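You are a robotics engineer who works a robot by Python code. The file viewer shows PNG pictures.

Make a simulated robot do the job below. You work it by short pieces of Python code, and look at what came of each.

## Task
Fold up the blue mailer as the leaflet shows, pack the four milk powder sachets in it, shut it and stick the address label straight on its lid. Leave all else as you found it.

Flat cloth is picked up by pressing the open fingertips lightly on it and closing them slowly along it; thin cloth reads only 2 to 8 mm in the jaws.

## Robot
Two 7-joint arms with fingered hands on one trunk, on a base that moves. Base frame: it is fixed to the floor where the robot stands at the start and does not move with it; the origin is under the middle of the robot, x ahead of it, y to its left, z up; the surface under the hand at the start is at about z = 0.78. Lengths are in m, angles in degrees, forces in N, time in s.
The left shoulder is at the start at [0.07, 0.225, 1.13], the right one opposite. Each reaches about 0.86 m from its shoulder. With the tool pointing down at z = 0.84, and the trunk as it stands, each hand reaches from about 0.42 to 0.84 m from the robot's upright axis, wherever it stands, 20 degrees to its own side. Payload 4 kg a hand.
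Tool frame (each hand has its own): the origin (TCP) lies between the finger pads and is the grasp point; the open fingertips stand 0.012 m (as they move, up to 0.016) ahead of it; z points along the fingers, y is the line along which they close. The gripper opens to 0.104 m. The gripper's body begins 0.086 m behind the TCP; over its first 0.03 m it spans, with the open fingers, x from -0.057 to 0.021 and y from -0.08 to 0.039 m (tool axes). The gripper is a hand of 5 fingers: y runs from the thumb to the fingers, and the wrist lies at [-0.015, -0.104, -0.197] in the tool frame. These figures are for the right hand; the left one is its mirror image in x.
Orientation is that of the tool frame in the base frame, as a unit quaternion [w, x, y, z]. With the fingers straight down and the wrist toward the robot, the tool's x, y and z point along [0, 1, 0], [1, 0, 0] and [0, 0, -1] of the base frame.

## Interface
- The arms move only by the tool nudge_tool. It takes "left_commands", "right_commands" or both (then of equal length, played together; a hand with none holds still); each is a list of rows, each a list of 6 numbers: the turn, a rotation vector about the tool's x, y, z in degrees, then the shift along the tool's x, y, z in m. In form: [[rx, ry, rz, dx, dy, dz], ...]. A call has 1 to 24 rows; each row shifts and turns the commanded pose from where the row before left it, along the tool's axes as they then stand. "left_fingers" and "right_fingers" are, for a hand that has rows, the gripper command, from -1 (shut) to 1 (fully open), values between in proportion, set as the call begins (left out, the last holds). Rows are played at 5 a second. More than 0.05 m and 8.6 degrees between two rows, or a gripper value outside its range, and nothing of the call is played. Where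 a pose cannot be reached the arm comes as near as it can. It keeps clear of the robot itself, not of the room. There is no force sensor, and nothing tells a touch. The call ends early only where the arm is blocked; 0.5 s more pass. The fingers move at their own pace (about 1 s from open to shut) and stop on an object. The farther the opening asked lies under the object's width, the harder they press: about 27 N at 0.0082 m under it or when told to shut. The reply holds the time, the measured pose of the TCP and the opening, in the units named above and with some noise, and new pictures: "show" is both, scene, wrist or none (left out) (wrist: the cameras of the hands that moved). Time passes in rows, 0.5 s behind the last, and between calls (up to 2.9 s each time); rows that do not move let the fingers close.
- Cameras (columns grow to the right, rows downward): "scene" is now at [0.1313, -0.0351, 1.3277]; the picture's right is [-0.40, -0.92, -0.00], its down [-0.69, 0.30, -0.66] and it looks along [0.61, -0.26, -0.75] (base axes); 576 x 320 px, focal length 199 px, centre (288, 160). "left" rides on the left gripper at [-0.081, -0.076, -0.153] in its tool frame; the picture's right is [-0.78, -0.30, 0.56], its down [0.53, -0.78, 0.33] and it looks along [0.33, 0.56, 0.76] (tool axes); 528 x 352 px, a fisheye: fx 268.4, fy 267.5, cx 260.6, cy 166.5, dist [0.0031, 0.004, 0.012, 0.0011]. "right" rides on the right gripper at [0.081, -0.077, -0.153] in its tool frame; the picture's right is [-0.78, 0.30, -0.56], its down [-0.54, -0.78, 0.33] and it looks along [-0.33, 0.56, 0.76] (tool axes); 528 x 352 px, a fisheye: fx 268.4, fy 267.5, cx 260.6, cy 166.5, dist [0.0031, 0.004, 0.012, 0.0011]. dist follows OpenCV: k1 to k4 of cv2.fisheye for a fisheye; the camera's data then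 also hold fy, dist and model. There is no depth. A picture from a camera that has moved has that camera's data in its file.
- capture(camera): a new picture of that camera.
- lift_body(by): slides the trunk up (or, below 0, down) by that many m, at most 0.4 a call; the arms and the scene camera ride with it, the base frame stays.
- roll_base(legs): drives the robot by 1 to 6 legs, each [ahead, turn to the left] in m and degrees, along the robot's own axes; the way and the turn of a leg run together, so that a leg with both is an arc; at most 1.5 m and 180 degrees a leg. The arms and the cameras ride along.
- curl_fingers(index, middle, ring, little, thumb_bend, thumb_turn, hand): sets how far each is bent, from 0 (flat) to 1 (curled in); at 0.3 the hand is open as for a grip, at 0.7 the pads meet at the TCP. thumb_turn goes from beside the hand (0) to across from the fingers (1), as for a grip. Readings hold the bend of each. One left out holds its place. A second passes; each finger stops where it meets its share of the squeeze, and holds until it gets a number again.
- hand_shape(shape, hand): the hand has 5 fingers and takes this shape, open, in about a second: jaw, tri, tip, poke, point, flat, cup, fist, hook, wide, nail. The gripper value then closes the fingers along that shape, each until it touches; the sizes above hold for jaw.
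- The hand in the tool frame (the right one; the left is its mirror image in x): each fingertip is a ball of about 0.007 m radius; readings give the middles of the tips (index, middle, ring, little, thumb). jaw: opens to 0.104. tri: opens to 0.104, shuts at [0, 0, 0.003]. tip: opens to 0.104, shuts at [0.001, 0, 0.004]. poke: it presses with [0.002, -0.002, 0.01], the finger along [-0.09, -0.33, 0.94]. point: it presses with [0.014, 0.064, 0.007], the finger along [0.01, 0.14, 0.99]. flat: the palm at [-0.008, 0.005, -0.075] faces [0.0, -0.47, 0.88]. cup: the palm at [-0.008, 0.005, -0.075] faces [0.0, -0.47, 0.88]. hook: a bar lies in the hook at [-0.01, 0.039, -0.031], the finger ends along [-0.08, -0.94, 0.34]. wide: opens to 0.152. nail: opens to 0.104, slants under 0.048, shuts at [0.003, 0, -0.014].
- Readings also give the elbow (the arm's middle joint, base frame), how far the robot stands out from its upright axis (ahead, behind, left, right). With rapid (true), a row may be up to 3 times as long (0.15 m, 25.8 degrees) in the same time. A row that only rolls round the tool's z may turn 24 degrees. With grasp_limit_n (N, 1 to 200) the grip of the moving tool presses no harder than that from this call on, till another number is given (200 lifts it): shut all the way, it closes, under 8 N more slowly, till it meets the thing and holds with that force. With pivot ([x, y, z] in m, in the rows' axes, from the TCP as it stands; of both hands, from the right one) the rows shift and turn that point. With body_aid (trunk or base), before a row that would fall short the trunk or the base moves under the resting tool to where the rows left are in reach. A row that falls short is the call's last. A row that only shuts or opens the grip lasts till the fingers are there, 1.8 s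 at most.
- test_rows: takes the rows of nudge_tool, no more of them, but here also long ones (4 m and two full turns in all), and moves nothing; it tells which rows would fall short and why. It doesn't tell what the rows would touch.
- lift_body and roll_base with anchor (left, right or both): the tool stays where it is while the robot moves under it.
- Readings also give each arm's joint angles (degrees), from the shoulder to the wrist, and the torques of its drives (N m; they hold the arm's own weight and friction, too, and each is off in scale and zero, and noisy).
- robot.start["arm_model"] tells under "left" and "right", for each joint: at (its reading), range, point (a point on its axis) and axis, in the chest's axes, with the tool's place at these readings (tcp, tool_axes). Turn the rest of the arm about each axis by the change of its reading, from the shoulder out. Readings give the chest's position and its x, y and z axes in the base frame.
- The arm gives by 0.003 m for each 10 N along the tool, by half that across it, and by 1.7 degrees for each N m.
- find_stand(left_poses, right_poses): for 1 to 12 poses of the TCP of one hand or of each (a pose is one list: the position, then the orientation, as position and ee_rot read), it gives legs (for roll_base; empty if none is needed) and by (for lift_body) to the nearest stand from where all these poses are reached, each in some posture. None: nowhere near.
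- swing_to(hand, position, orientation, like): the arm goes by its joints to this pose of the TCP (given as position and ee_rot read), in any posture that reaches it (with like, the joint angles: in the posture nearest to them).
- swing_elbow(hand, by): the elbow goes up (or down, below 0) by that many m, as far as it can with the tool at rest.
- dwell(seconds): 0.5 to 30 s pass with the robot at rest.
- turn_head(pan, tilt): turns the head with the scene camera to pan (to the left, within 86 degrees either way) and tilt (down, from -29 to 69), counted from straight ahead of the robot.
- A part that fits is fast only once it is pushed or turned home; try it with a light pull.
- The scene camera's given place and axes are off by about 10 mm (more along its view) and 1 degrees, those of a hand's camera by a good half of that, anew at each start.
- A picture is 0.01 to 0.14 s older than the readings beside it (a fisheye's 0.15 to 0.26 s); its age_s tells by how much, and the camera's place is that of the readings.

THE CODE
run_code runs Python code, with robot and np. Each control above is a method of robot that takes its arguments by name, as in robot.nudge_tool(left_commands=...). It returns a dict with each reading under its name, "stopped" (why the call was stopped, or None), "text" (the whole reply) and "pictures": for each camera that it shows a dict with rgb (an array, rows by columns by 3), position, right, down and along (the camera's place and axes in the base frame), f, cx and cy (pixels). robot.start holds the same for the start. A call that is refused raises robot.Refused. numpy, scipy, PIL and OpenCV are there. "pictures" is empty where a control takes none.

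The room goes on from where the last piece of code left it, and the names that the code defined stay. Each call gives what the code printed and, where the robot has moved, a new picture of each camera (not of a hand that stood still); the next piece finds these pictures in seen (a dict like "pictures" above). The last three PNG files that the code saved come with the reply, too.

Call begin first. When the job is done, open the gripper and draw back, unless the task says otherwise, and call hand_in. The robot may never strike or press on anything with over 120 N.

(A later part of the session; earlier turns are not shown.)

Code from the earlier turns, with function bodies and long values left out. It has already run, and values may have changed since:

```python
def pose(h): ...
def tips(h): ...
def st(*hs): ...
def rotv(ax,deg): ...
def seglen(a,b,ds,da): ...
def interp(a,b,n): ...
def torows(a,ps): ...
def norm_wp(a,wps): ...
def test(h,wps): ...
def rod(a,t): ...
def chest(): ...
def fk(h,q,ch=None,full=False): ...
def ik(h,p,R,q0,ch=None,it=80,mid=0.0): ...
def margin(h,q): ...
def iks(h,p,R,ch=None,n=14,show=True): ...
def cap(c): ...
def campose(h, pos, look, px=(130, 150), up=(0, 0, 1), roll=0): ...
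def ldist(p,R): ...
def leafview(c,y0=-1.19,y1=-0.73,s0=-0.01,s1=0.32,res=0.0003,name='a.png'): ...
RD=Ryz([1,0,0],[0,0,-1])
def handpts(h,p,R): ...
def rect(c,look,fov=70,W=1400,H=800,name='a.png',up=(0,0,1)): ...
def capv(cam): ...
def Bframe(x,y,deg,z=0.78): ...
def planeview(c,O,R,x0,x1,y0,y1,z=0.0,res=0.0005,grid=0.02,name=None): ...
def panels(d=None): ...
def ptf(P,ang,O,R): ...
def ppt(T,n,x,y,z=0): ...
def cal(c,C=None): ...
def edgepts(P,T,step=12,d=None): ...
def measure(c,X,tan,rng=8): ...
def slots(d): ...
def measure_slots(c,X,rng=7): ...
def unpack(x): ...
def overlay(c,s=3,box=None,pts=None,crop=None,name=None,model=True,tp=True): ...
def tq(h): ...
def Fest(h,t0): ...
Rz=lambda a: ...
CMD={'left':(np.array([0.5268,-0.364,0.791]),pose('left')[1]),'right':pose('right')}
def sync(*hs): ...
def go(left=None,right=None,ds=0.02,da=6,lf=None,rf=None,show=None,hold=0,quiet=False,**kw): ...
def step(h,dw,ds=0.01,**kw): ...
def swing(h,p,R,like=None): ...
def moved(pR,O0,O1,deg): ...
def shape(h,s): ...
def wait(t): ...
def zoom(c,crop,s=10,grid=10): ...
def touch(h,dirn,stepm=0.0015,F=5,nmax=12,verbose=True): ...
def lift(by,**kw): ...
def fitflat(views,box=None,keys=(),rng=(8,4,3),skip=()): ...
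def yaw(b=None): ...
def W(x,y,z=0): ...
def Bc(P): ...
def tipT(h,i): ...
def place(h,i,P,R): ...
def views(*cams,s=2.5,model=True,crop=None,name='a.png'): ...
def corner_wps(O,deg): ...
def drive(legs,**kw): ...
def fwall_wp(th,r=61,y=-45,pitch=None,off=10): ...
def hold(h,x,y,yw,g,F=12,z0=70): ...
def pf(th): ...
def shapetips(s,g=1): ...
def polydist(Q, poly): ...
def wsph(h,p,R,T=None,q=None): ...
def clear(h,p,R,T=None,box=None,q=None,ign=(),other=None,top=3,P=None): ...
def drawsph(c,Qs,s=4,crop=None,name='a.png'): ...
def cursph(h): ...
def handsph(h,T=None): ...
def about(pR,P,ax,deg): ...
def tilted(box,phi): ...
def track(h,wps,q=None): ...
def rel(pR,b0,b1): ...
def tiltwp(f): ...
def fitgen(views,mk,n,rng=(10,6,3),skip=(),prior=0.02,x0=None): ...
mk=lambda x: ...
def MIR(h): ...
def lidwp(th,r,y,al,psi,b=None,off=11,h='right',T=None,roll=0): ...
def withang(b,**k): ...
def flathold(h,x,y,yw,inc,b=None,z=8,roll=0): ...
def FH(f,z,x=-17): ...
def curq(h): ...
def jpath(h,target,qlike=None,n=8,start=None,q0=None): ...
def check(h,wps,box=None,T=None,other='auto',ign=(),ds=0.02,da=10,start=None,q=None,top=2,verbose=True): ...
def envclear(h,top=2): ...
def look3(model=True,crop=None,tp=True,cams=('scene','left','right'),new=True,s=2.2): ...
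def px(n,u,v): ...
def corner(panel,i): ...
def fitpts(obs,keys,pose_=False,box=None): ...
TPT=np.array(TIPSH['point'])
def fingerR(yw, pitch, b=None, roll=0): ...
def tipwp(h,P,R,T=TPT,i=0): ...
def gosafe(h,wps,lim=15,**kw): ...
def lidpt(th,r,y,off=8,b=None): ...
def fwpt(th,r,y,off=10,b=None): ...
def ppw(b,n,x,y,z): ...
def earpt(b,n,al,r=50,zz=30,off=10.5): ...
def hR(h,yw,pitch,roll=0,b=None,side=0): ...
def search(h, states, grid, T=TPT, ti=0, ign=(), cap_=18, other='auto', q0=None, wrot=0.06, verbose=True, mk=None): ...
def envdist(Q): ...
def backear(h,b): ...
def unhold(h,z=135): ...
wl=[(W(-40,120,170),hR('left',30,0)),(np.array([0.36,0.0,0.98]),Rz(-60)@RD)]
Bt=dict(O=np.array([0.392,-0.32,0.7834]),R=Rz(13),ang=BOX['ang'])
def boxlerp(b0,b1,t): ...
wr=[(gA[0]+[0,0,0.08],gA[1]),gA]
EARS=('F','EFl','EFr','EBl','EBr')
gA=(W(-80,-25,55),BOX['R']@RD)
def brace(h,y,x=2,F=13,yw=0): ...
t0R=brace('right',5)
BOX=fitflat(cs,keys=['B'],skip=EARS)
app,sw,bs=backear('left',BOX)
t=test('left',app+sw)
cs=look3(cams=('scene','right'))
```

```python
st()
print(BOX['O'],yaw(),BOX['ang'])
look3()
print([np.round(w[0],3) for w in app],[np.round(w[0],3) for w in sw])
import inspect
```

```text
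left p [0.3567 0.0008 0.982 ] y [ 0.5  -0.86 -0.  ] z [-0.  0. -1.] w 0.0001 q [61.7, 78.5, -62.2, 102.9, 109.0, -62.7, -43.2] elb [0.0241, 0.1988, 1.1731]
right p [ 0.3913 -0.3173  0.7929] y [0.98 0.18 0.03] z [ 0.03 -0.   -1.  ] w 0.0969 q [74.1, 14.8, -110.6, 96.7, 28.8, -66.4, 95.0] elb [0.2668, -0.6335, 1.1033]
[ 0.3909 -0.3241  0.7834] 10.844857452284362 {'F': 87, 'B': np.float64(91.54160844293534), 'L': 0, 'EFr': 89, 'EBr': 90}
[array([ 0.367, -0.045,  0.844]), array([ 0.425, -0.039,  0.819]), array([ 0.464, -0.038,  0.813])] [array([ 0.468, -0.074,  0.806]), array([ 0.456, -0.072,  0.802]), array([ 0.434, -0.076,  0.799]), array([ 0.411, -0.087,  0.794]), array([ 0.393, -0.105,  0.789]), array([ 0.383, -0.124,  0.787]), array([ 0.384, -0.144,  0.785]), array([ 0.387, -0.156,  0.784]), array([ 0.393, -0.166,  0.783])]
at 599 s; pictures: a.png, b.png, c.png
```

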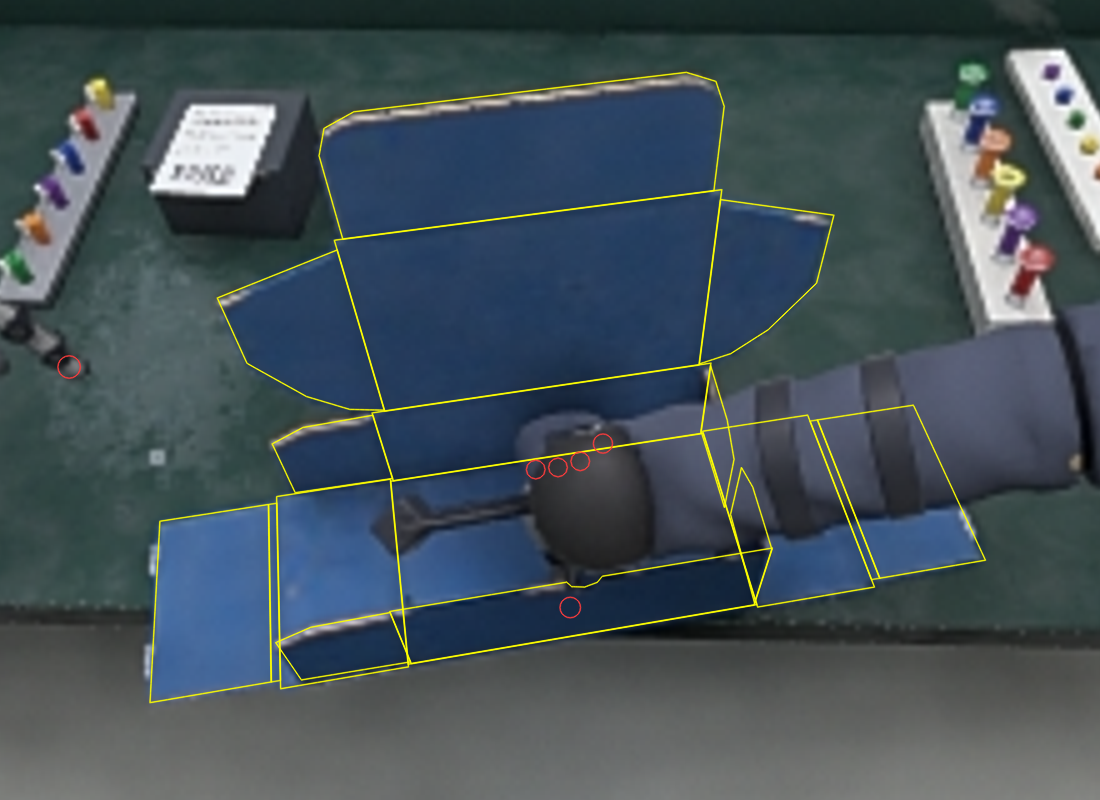

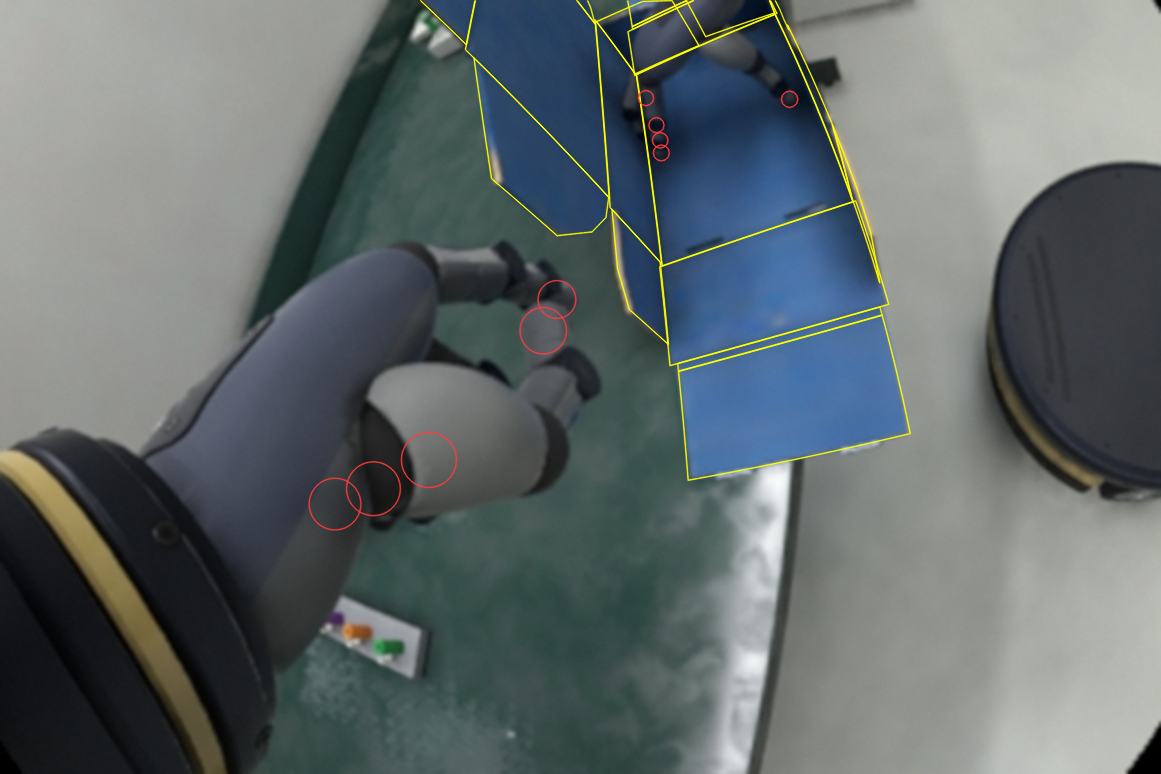

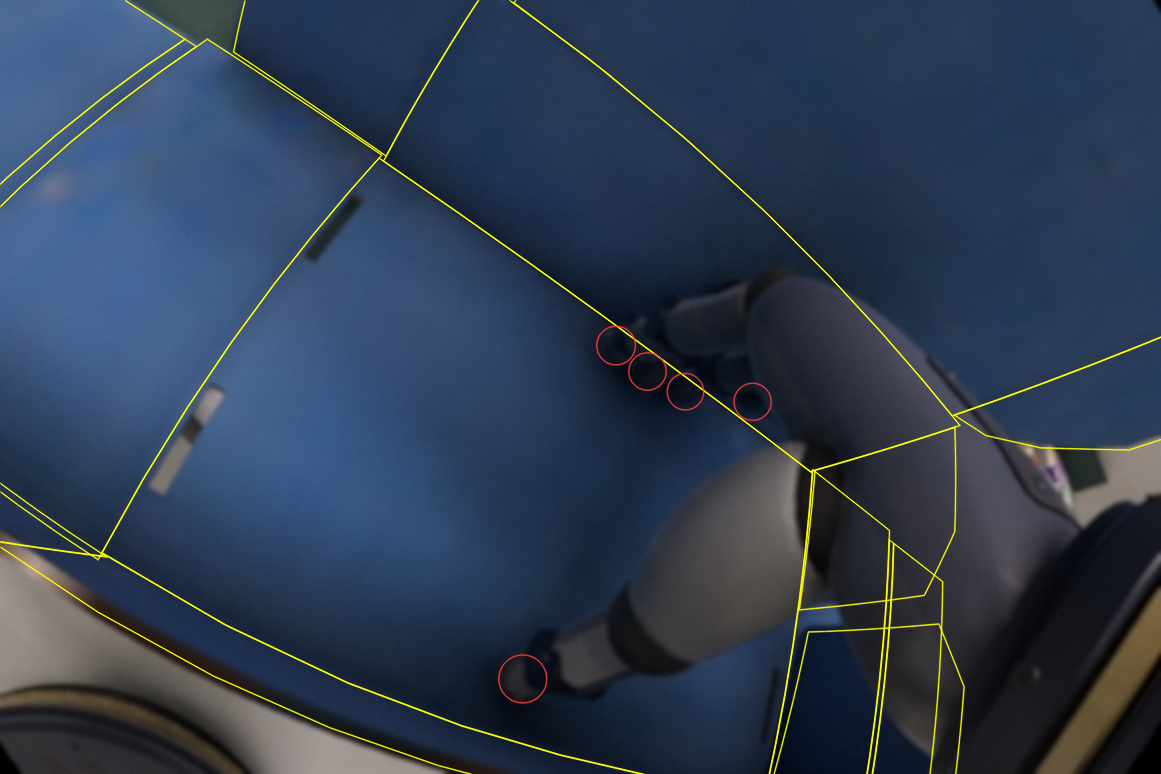

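```python
ok=gosafe('left',app+sw[:4],ds=0.01,lim=20)
print(Fest('right',t0R).round(1))
BOX['ang']['EBl']=38
look3(cams=('scene','right'))
```

```text
left [ 0.3683 -0.044   0.8448] err [1.5 1.2 1.1] marg 51 [(57, 'table', 'idx_tip'), (236, 'tank', 'wrist'), (260, 'disp', 'lit_p')]
left [ 0.4279 -0.0397  0.8206] err [ 2.4 -0.9  1.5] marg 47 [(28, 'table', 'idx_tip'), (197, 'disp', 'palm'), (216, 'tank', 'arm')]
left [ 0.4648 -0.0394  0.8153] err [ 0.5 -1.   2.2] marg 41 [(23, 'table', 'idx_tip'), (162, 'disp', 'palm'), (192, 'strip', 'palm')]
left [ 0.469  -0.0728  0.8083] err [0.7 0.7 2. ] marg 42 [(21, 'table', 'idx_tip'), (157, 'disp', 'palm'), (198, 'strip', 'cuff')]
left [ 0.456  -0.074   0.8039] err [ 0.  -1.5  2.3] marg 43 [(21, 'table', 'idx_tip'), (169, 'disp', 'palm'), (196, 'strip', 'cuff')]
left [ 0.4347 -0.0762  0.8012] err [ 1.  -0.2  2.3] marg 47 [(20, 'table', 'idx_tip'), (190, 'disp', 'palm'), (198, 'tank', 'arm')]
left [ 0.4123 -0.0875  0.7956] err [ 1.2 -0.1  1.5] marg 48 [(19, 'table', 'idx_tip'), (197, 'tank', 'wrist'), (212, 'disp', 'palm')]
[-0.5 -1.8 14.2]
at 611 s; pictures: scene, right, left, a.png, b.png
```

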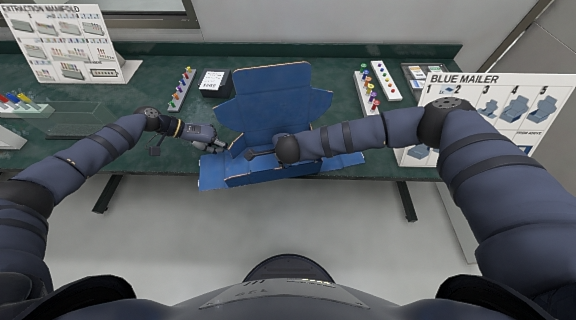

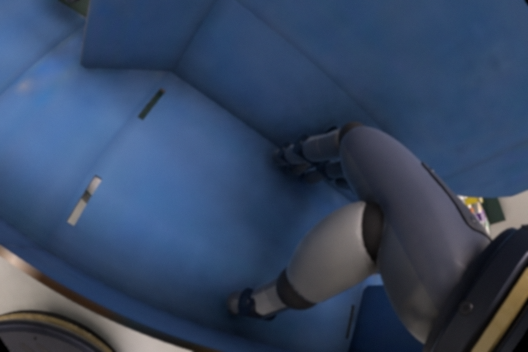

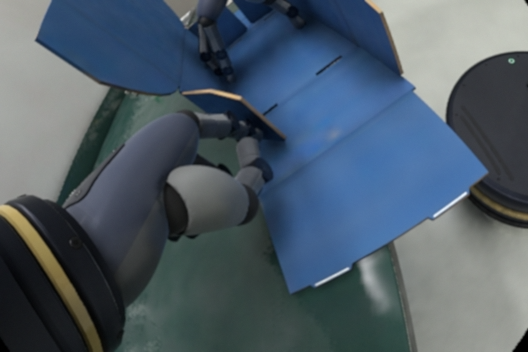

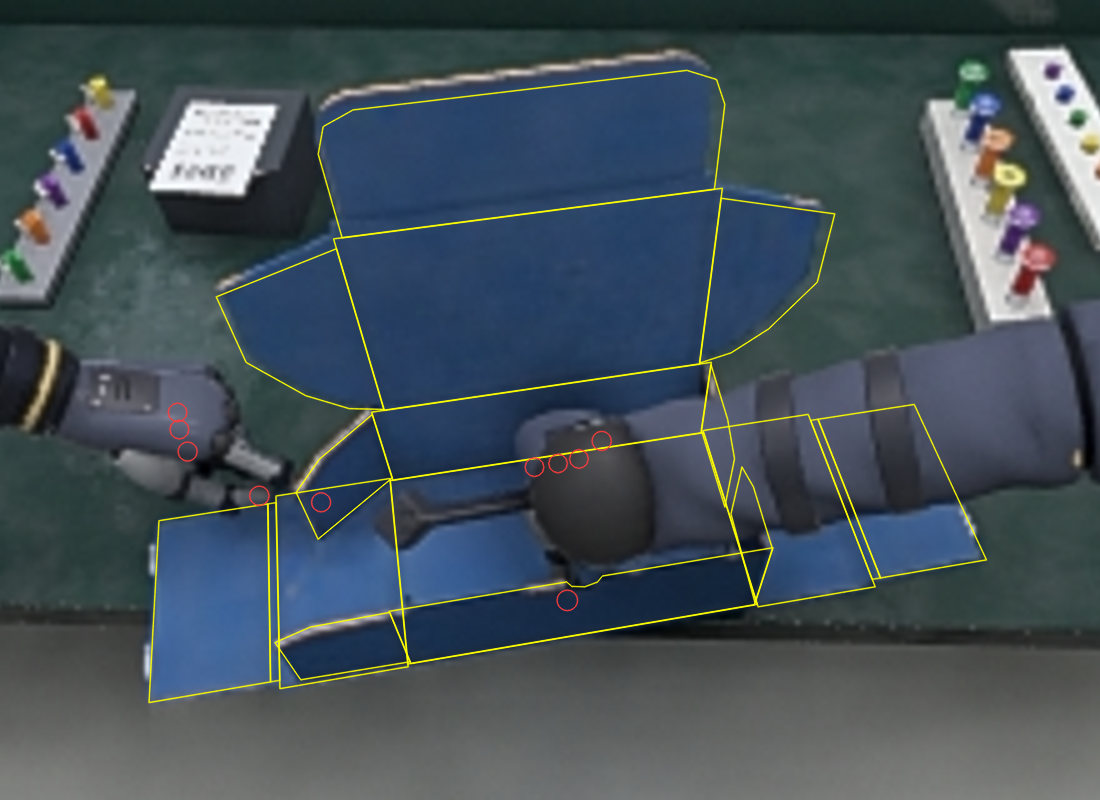

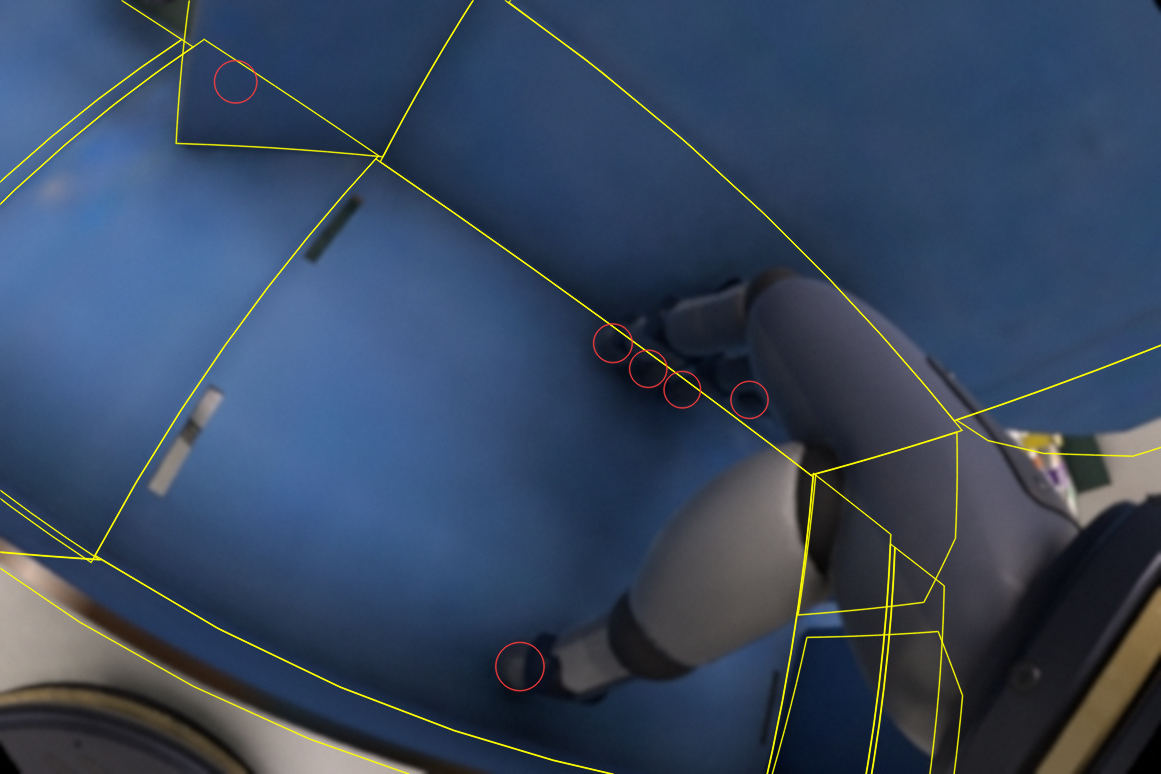

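```python
tL=tq('left')
go(left=sw[4:6],ds=0.008); print(Fest('left',tL).round(1),Fest('right',t0R).round(1))
go(left=sw[6:],ds=0.008,hold=7); print(Fest('left',tL).round(1),Fest('right',t0R).round(1))
go(left=sw[3:-1][::-1],ds=0.012)
BOX['ang']['EBl']=90
look3(cams=('scene','left','right'))
```

```text
left at [ 0.3845 -0.125   0.7899] err mm [ 1.1 -0.8  2.9] deg 0.3 w 0.0 marg 40
[-0.6  0.   2.6] [-0.6 -1.6 14.2]
left at [ 0.3927 -0.1667  0.784 ] err mm [ 0.  -0.4  1. ] deg 0.5 w 0.0 marg 38
[-0.5 -0.   0.5] [-1.3 -1.8 15.1]
left at [ 0.4114 -0.0875  0.7965] err mm [ 0.3 -0.1  2.4] deg 0.4 w 0.0962 marg 48
at 621 s; pictures: scene, left, a.png, b.png, c.png
```

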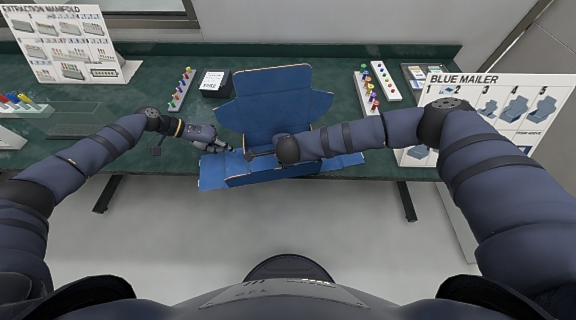

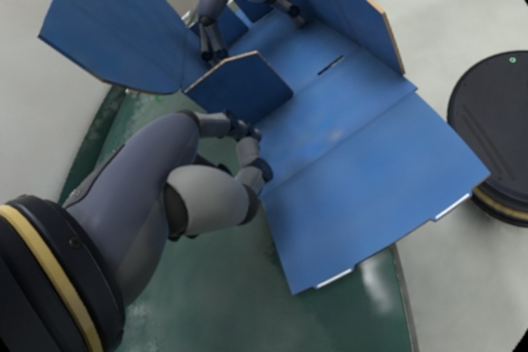

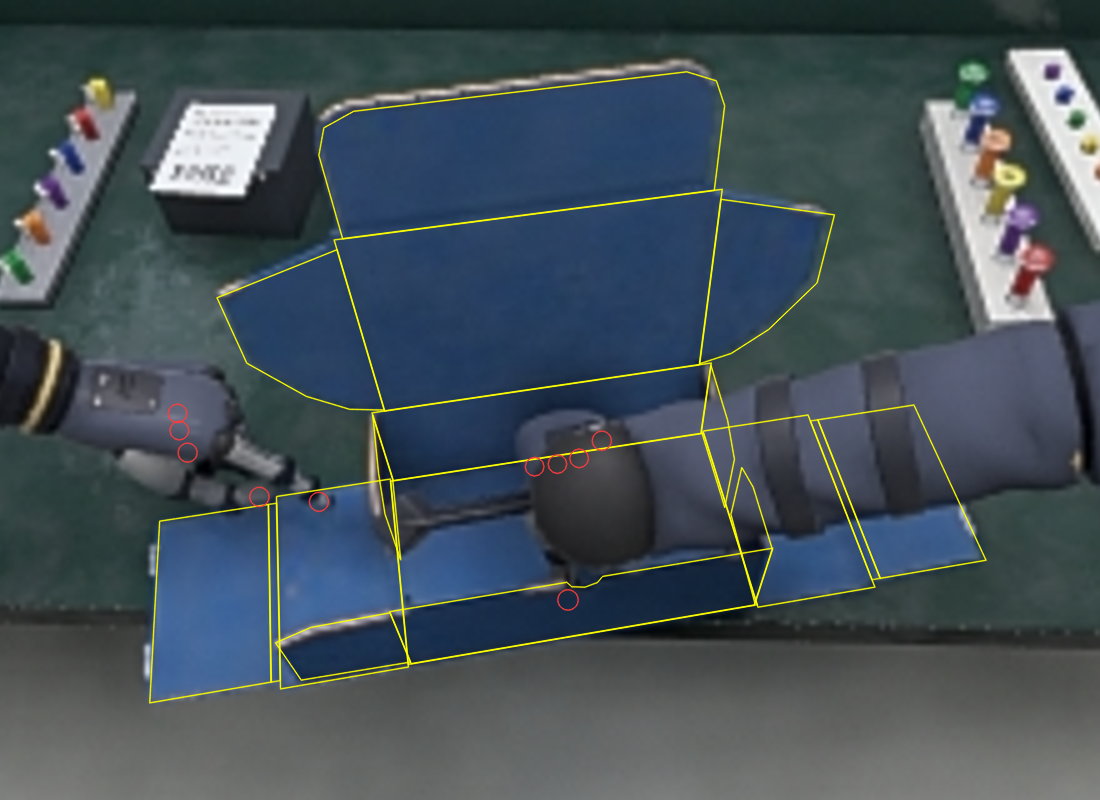

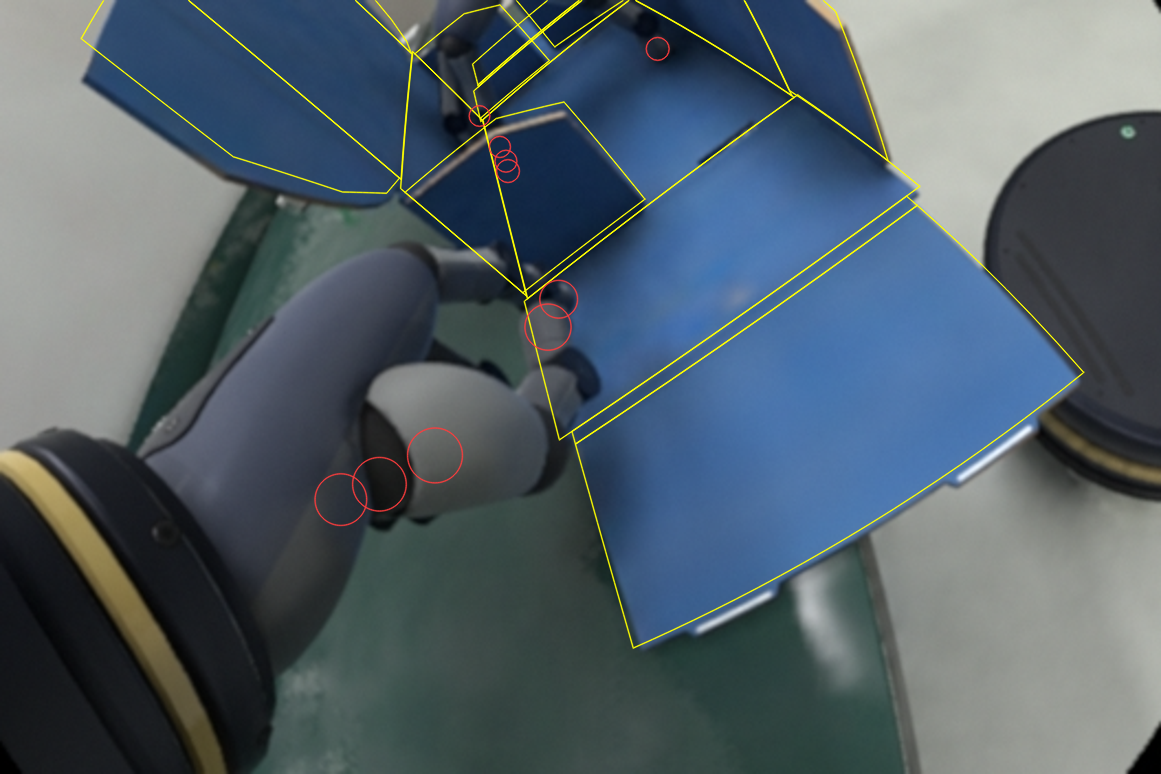

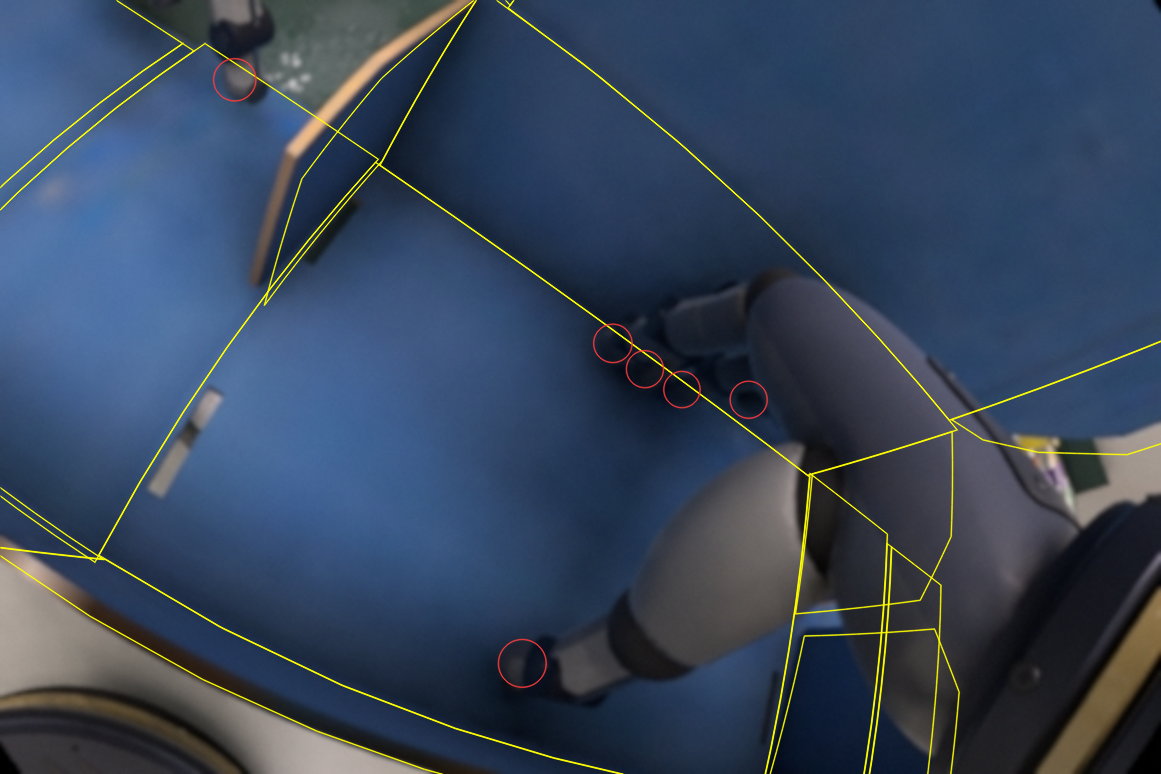

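```python
BOX['ang']['EBl']=87; BOX['ang']['B']=89.8
Re=hR('left',60,12)
app=[tipwp('left',W(20,222,45),hR('left',80,10)),tipwp('left',W(-60,222,45),Re),tipwp('left',W(-105,215,34),Re)]
sw=[tipwp('left',earpt(BOX,'EFl',a,r=52,zz=26),Re) for a in (-12,0,20,40,60,80,100,113,126)]
print(check('left',app+sw[:1],top=3))
print(check('left',sw,box=[withang(BOX,EFl=max(a,0)) for a in (-12,0,20,40,60,80,100,113,126)],top=3,start=app[-1]))
print(test('left',app+sw))
```

```text
0 [(20.6, 'Sl', 'idx_tip'), (24.0, 'table', 'idx_tip'), (27.6, 'Ml', 'idx_tip')] marg 51  [ 24.  62. -38.  90. 108. -56. -70.]
1 [(31.5, 'EFl', 'idx_tip'), (38.4, 'Il', 'idx_tip'), (39.9, 'Ml', 'idx_tip')] marg 26  [-13.  80. -24. 118.  96. -18. -42.]
2 [(22.6, 'EFl', 'idx_tip'), (34.6, 'Il', 'idx_tip'), (35.1, 'Sl', 'idx_tip')] marg 20  [-12.  86. -36. 124.  78.  -6. -25.]
3 [(8.0, 'EFl', 'idx_d'), (24.9, 'Sl', 'idx_tip'), (36.3, 'Ml', 'idx_tip')] marg 19  [ -8.  73. -35. 125.  54. -19.  -6.]
8.0
0 [(8.0, 'EFl', 'idx_d'), (24.9, 'Sl', 'idx_tip'), (43.8, 'Ml', 'idx_tip')] marg 19  [ 12.  78. -59. 125.  40. -13.  12.]
1 [(-2.6, 'EFl', 'idx_d'), (20.3, 'Sl', 'idx_tip'), (37.2, 'Ml', 'idx_tip')] marg 21  [ 16.  78. -62. 123.  46. -13.   6.]
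2 [(-1.2, 'EFl', 'idx_d'), (19.8, 'Sl', 'idx_tip'), (34.8, 'Ml', 'idx_tip')] marg 23  [ 22.  77. -65. 121.  56. -13.  -2.]
3 [(0.1, 'EFl', 'idx_d'), (20.7, 'Sl', 'idx_tip'), (30.5, 'table', 'idx_tip')] marg 26  [ 26.  75. -66. 118.  62. -15.  -6.]
4 [(0.7, 'EFl', 'idx_tip'), (21.4, 'Sl', 'idx_tip'), (25.2, 'table', 'idx_tip')] marg 28  [ 27.  72. -65. 116.  63. -18.  -7.]
5 [(1.1, 'EFl', 'idx_tip'), (21.9, 'Sl', 'idx_tip'), (25.3, 'table', 'idx_tip')] marg 29  [ 27.  68. -63. 115.  61. -21.  -5.]
6 [(1.3, 'EFl', 'idx_tip'), (21.3, 'EBl', 'idx_d'), (22.1, 'Sl', 'idx_tip')] marg 29  [ 27.  65. -61. 115.  57. -25.  -2.]
7 [(1.4, 'EFl', 'idx_tip'), (22.1, 'base', 'idx_tip'), (24.1, 'EBl', 'idx_d')] marg 28  [ 26.  63. -60. 116.  54. -27.   0.]
8 [(1.4, 'EFl', 'idx_tip'), (20.4, 'F', 'thb_d'), (21.9, 'base', 'idx_tip')] marg 28  [ 25.  61. -58. 116.  50. -29.   2.]
-2.6
every row is in reach
left fingertips at the last pose, as now bent (base frame): [[0.345, -0.235, 0.811], [0.311, -0.159, 0.853], [0.319, -0.146, 0.858], [0.328, -0.138, 0.862], [0.318, -0.211, 0.831]]
at 623 s; pictures: scene
```

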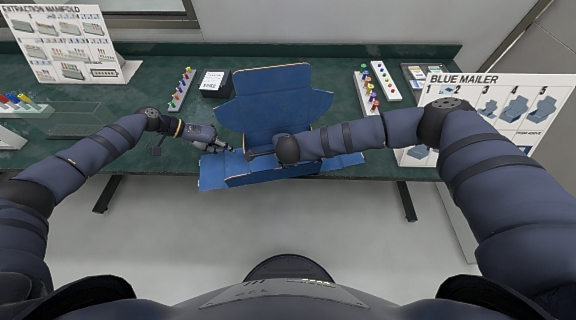

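```python
go(left=app+sw[:1],ds=0.02,hold=1)
tL=tq('left')
go(left=sw[1:4],ds=0.007); print(Fest('left',tL).round(1),Fest('right',t0R).round(1))
BOX['ang']['EFl']=38
look3(cams=('scene','right'))
```

```text
left at [ 0.2332 -0.1237  0.7972] err mm [-0.  -0.3  1.6] deg 0.5 w 0.0962 marg 19
left at [ 0.2791 -0.1175  0.7978] err mm [-0.1 -0.8 -0.2] deg 0.6 w 0.0962 marg 26
[-1.9  0.  -1.3] [-0.8 -1.4 15.8]
at 631 s; pictures: scene, left, a.png, b.png
```

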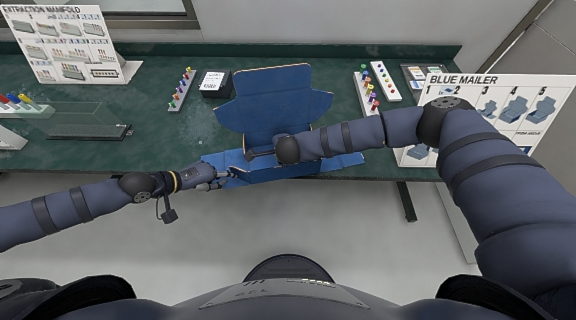

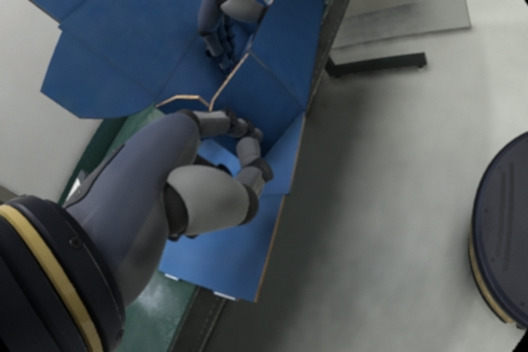

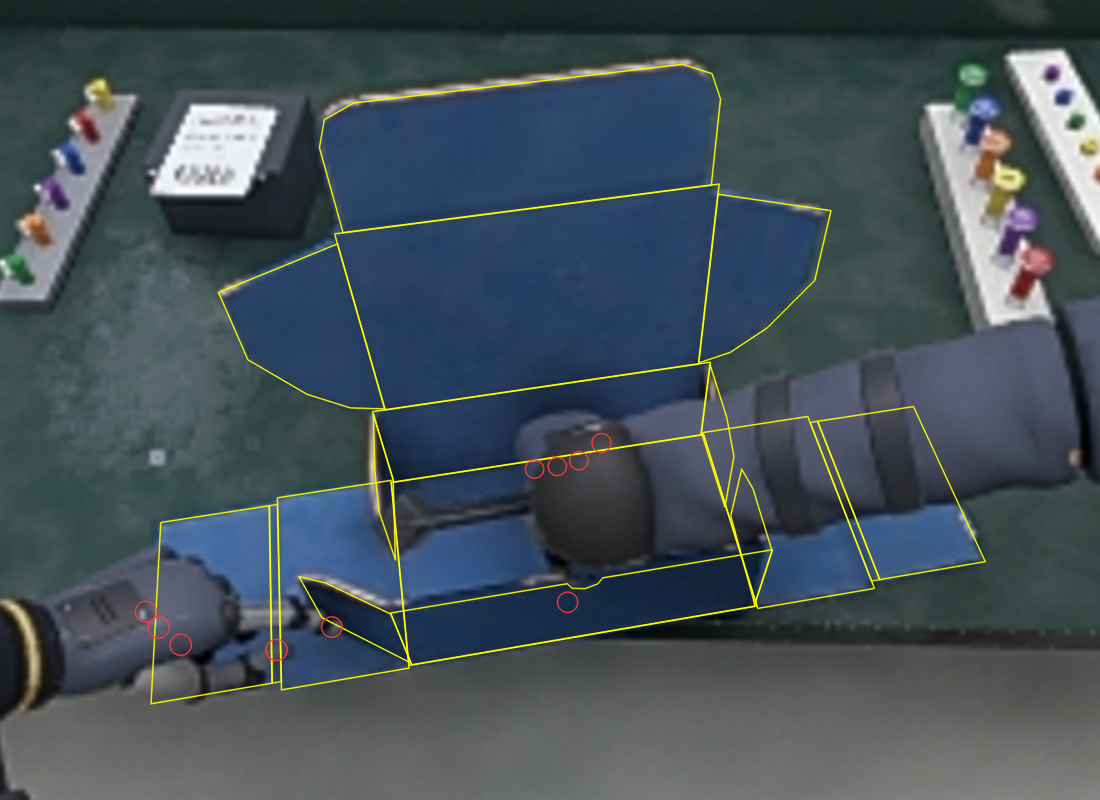

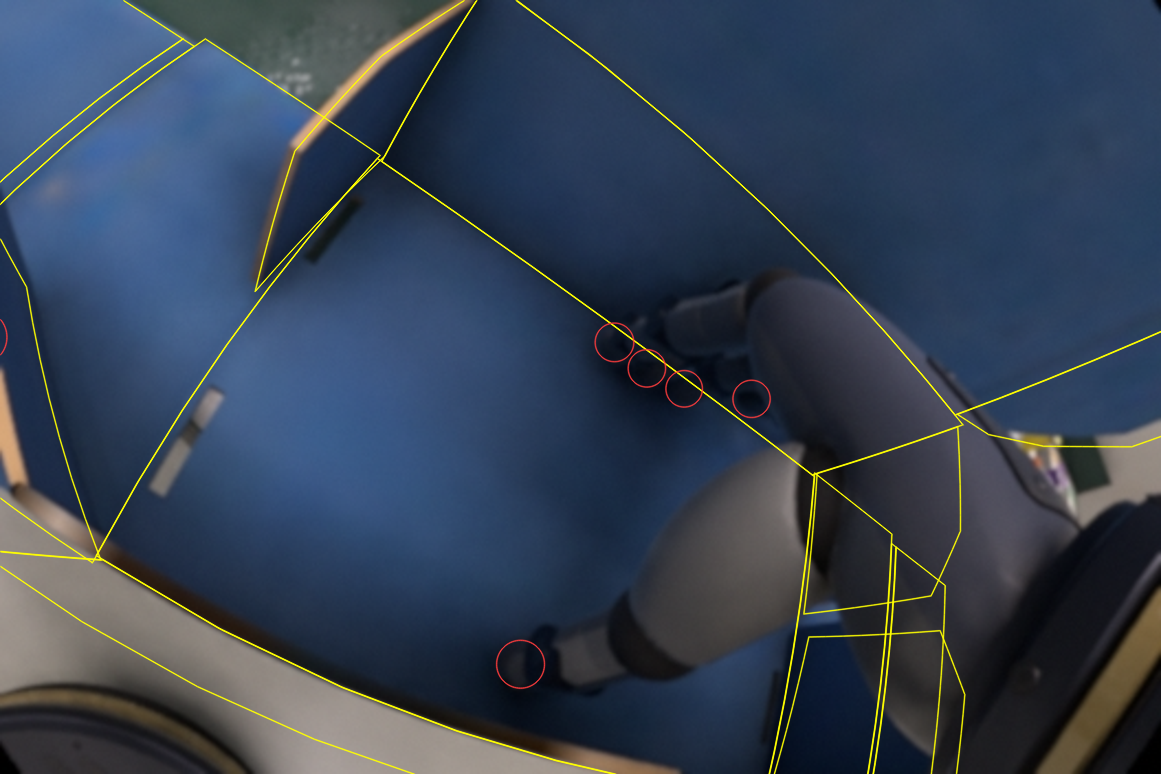

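```python
ok=True
for w in sw[4:7]:
    go(left=[w],ds=0.008,quiet=True); f=Fest('left',tL); print(f.round(1),Fest('right',t0R).round(1))
    if np.linalg.norm(f)>7: ok=False; break
if ok:
    go(left=sw[7:],ds=0.008,hold=8); print(Fest('left',tL).round(1))
    go(left=sw[4:-1][::-1]+[tipwp('left',W(-30,200,40),Re)],ds=0.012)
    BOX['ang']['EFl']=89
look3()
```

```text
[-1.   0.7 -2.5] [-0.1 -0.9 15.6]
[-4.1  3.4  1.8] [-0.1 -1.  15.4]
[-2.4  2.8  0.9] [-1.  -1.1 15.5]
left at [ 0.3149 -0.1802  0.7993] err mm [ 0.4 -0.3  0.1] deg 0.5 w 0.0962 marg 28
[-1.9  2.5  0.3]
left at [ 0.2957 -0.077   0.8105] err mm [ 1.1  0.7 -0.2] deg 0.6 w 0.0002 marg 30
at 642 s; pictures: scene, left, a.png, b.png, c.png
```

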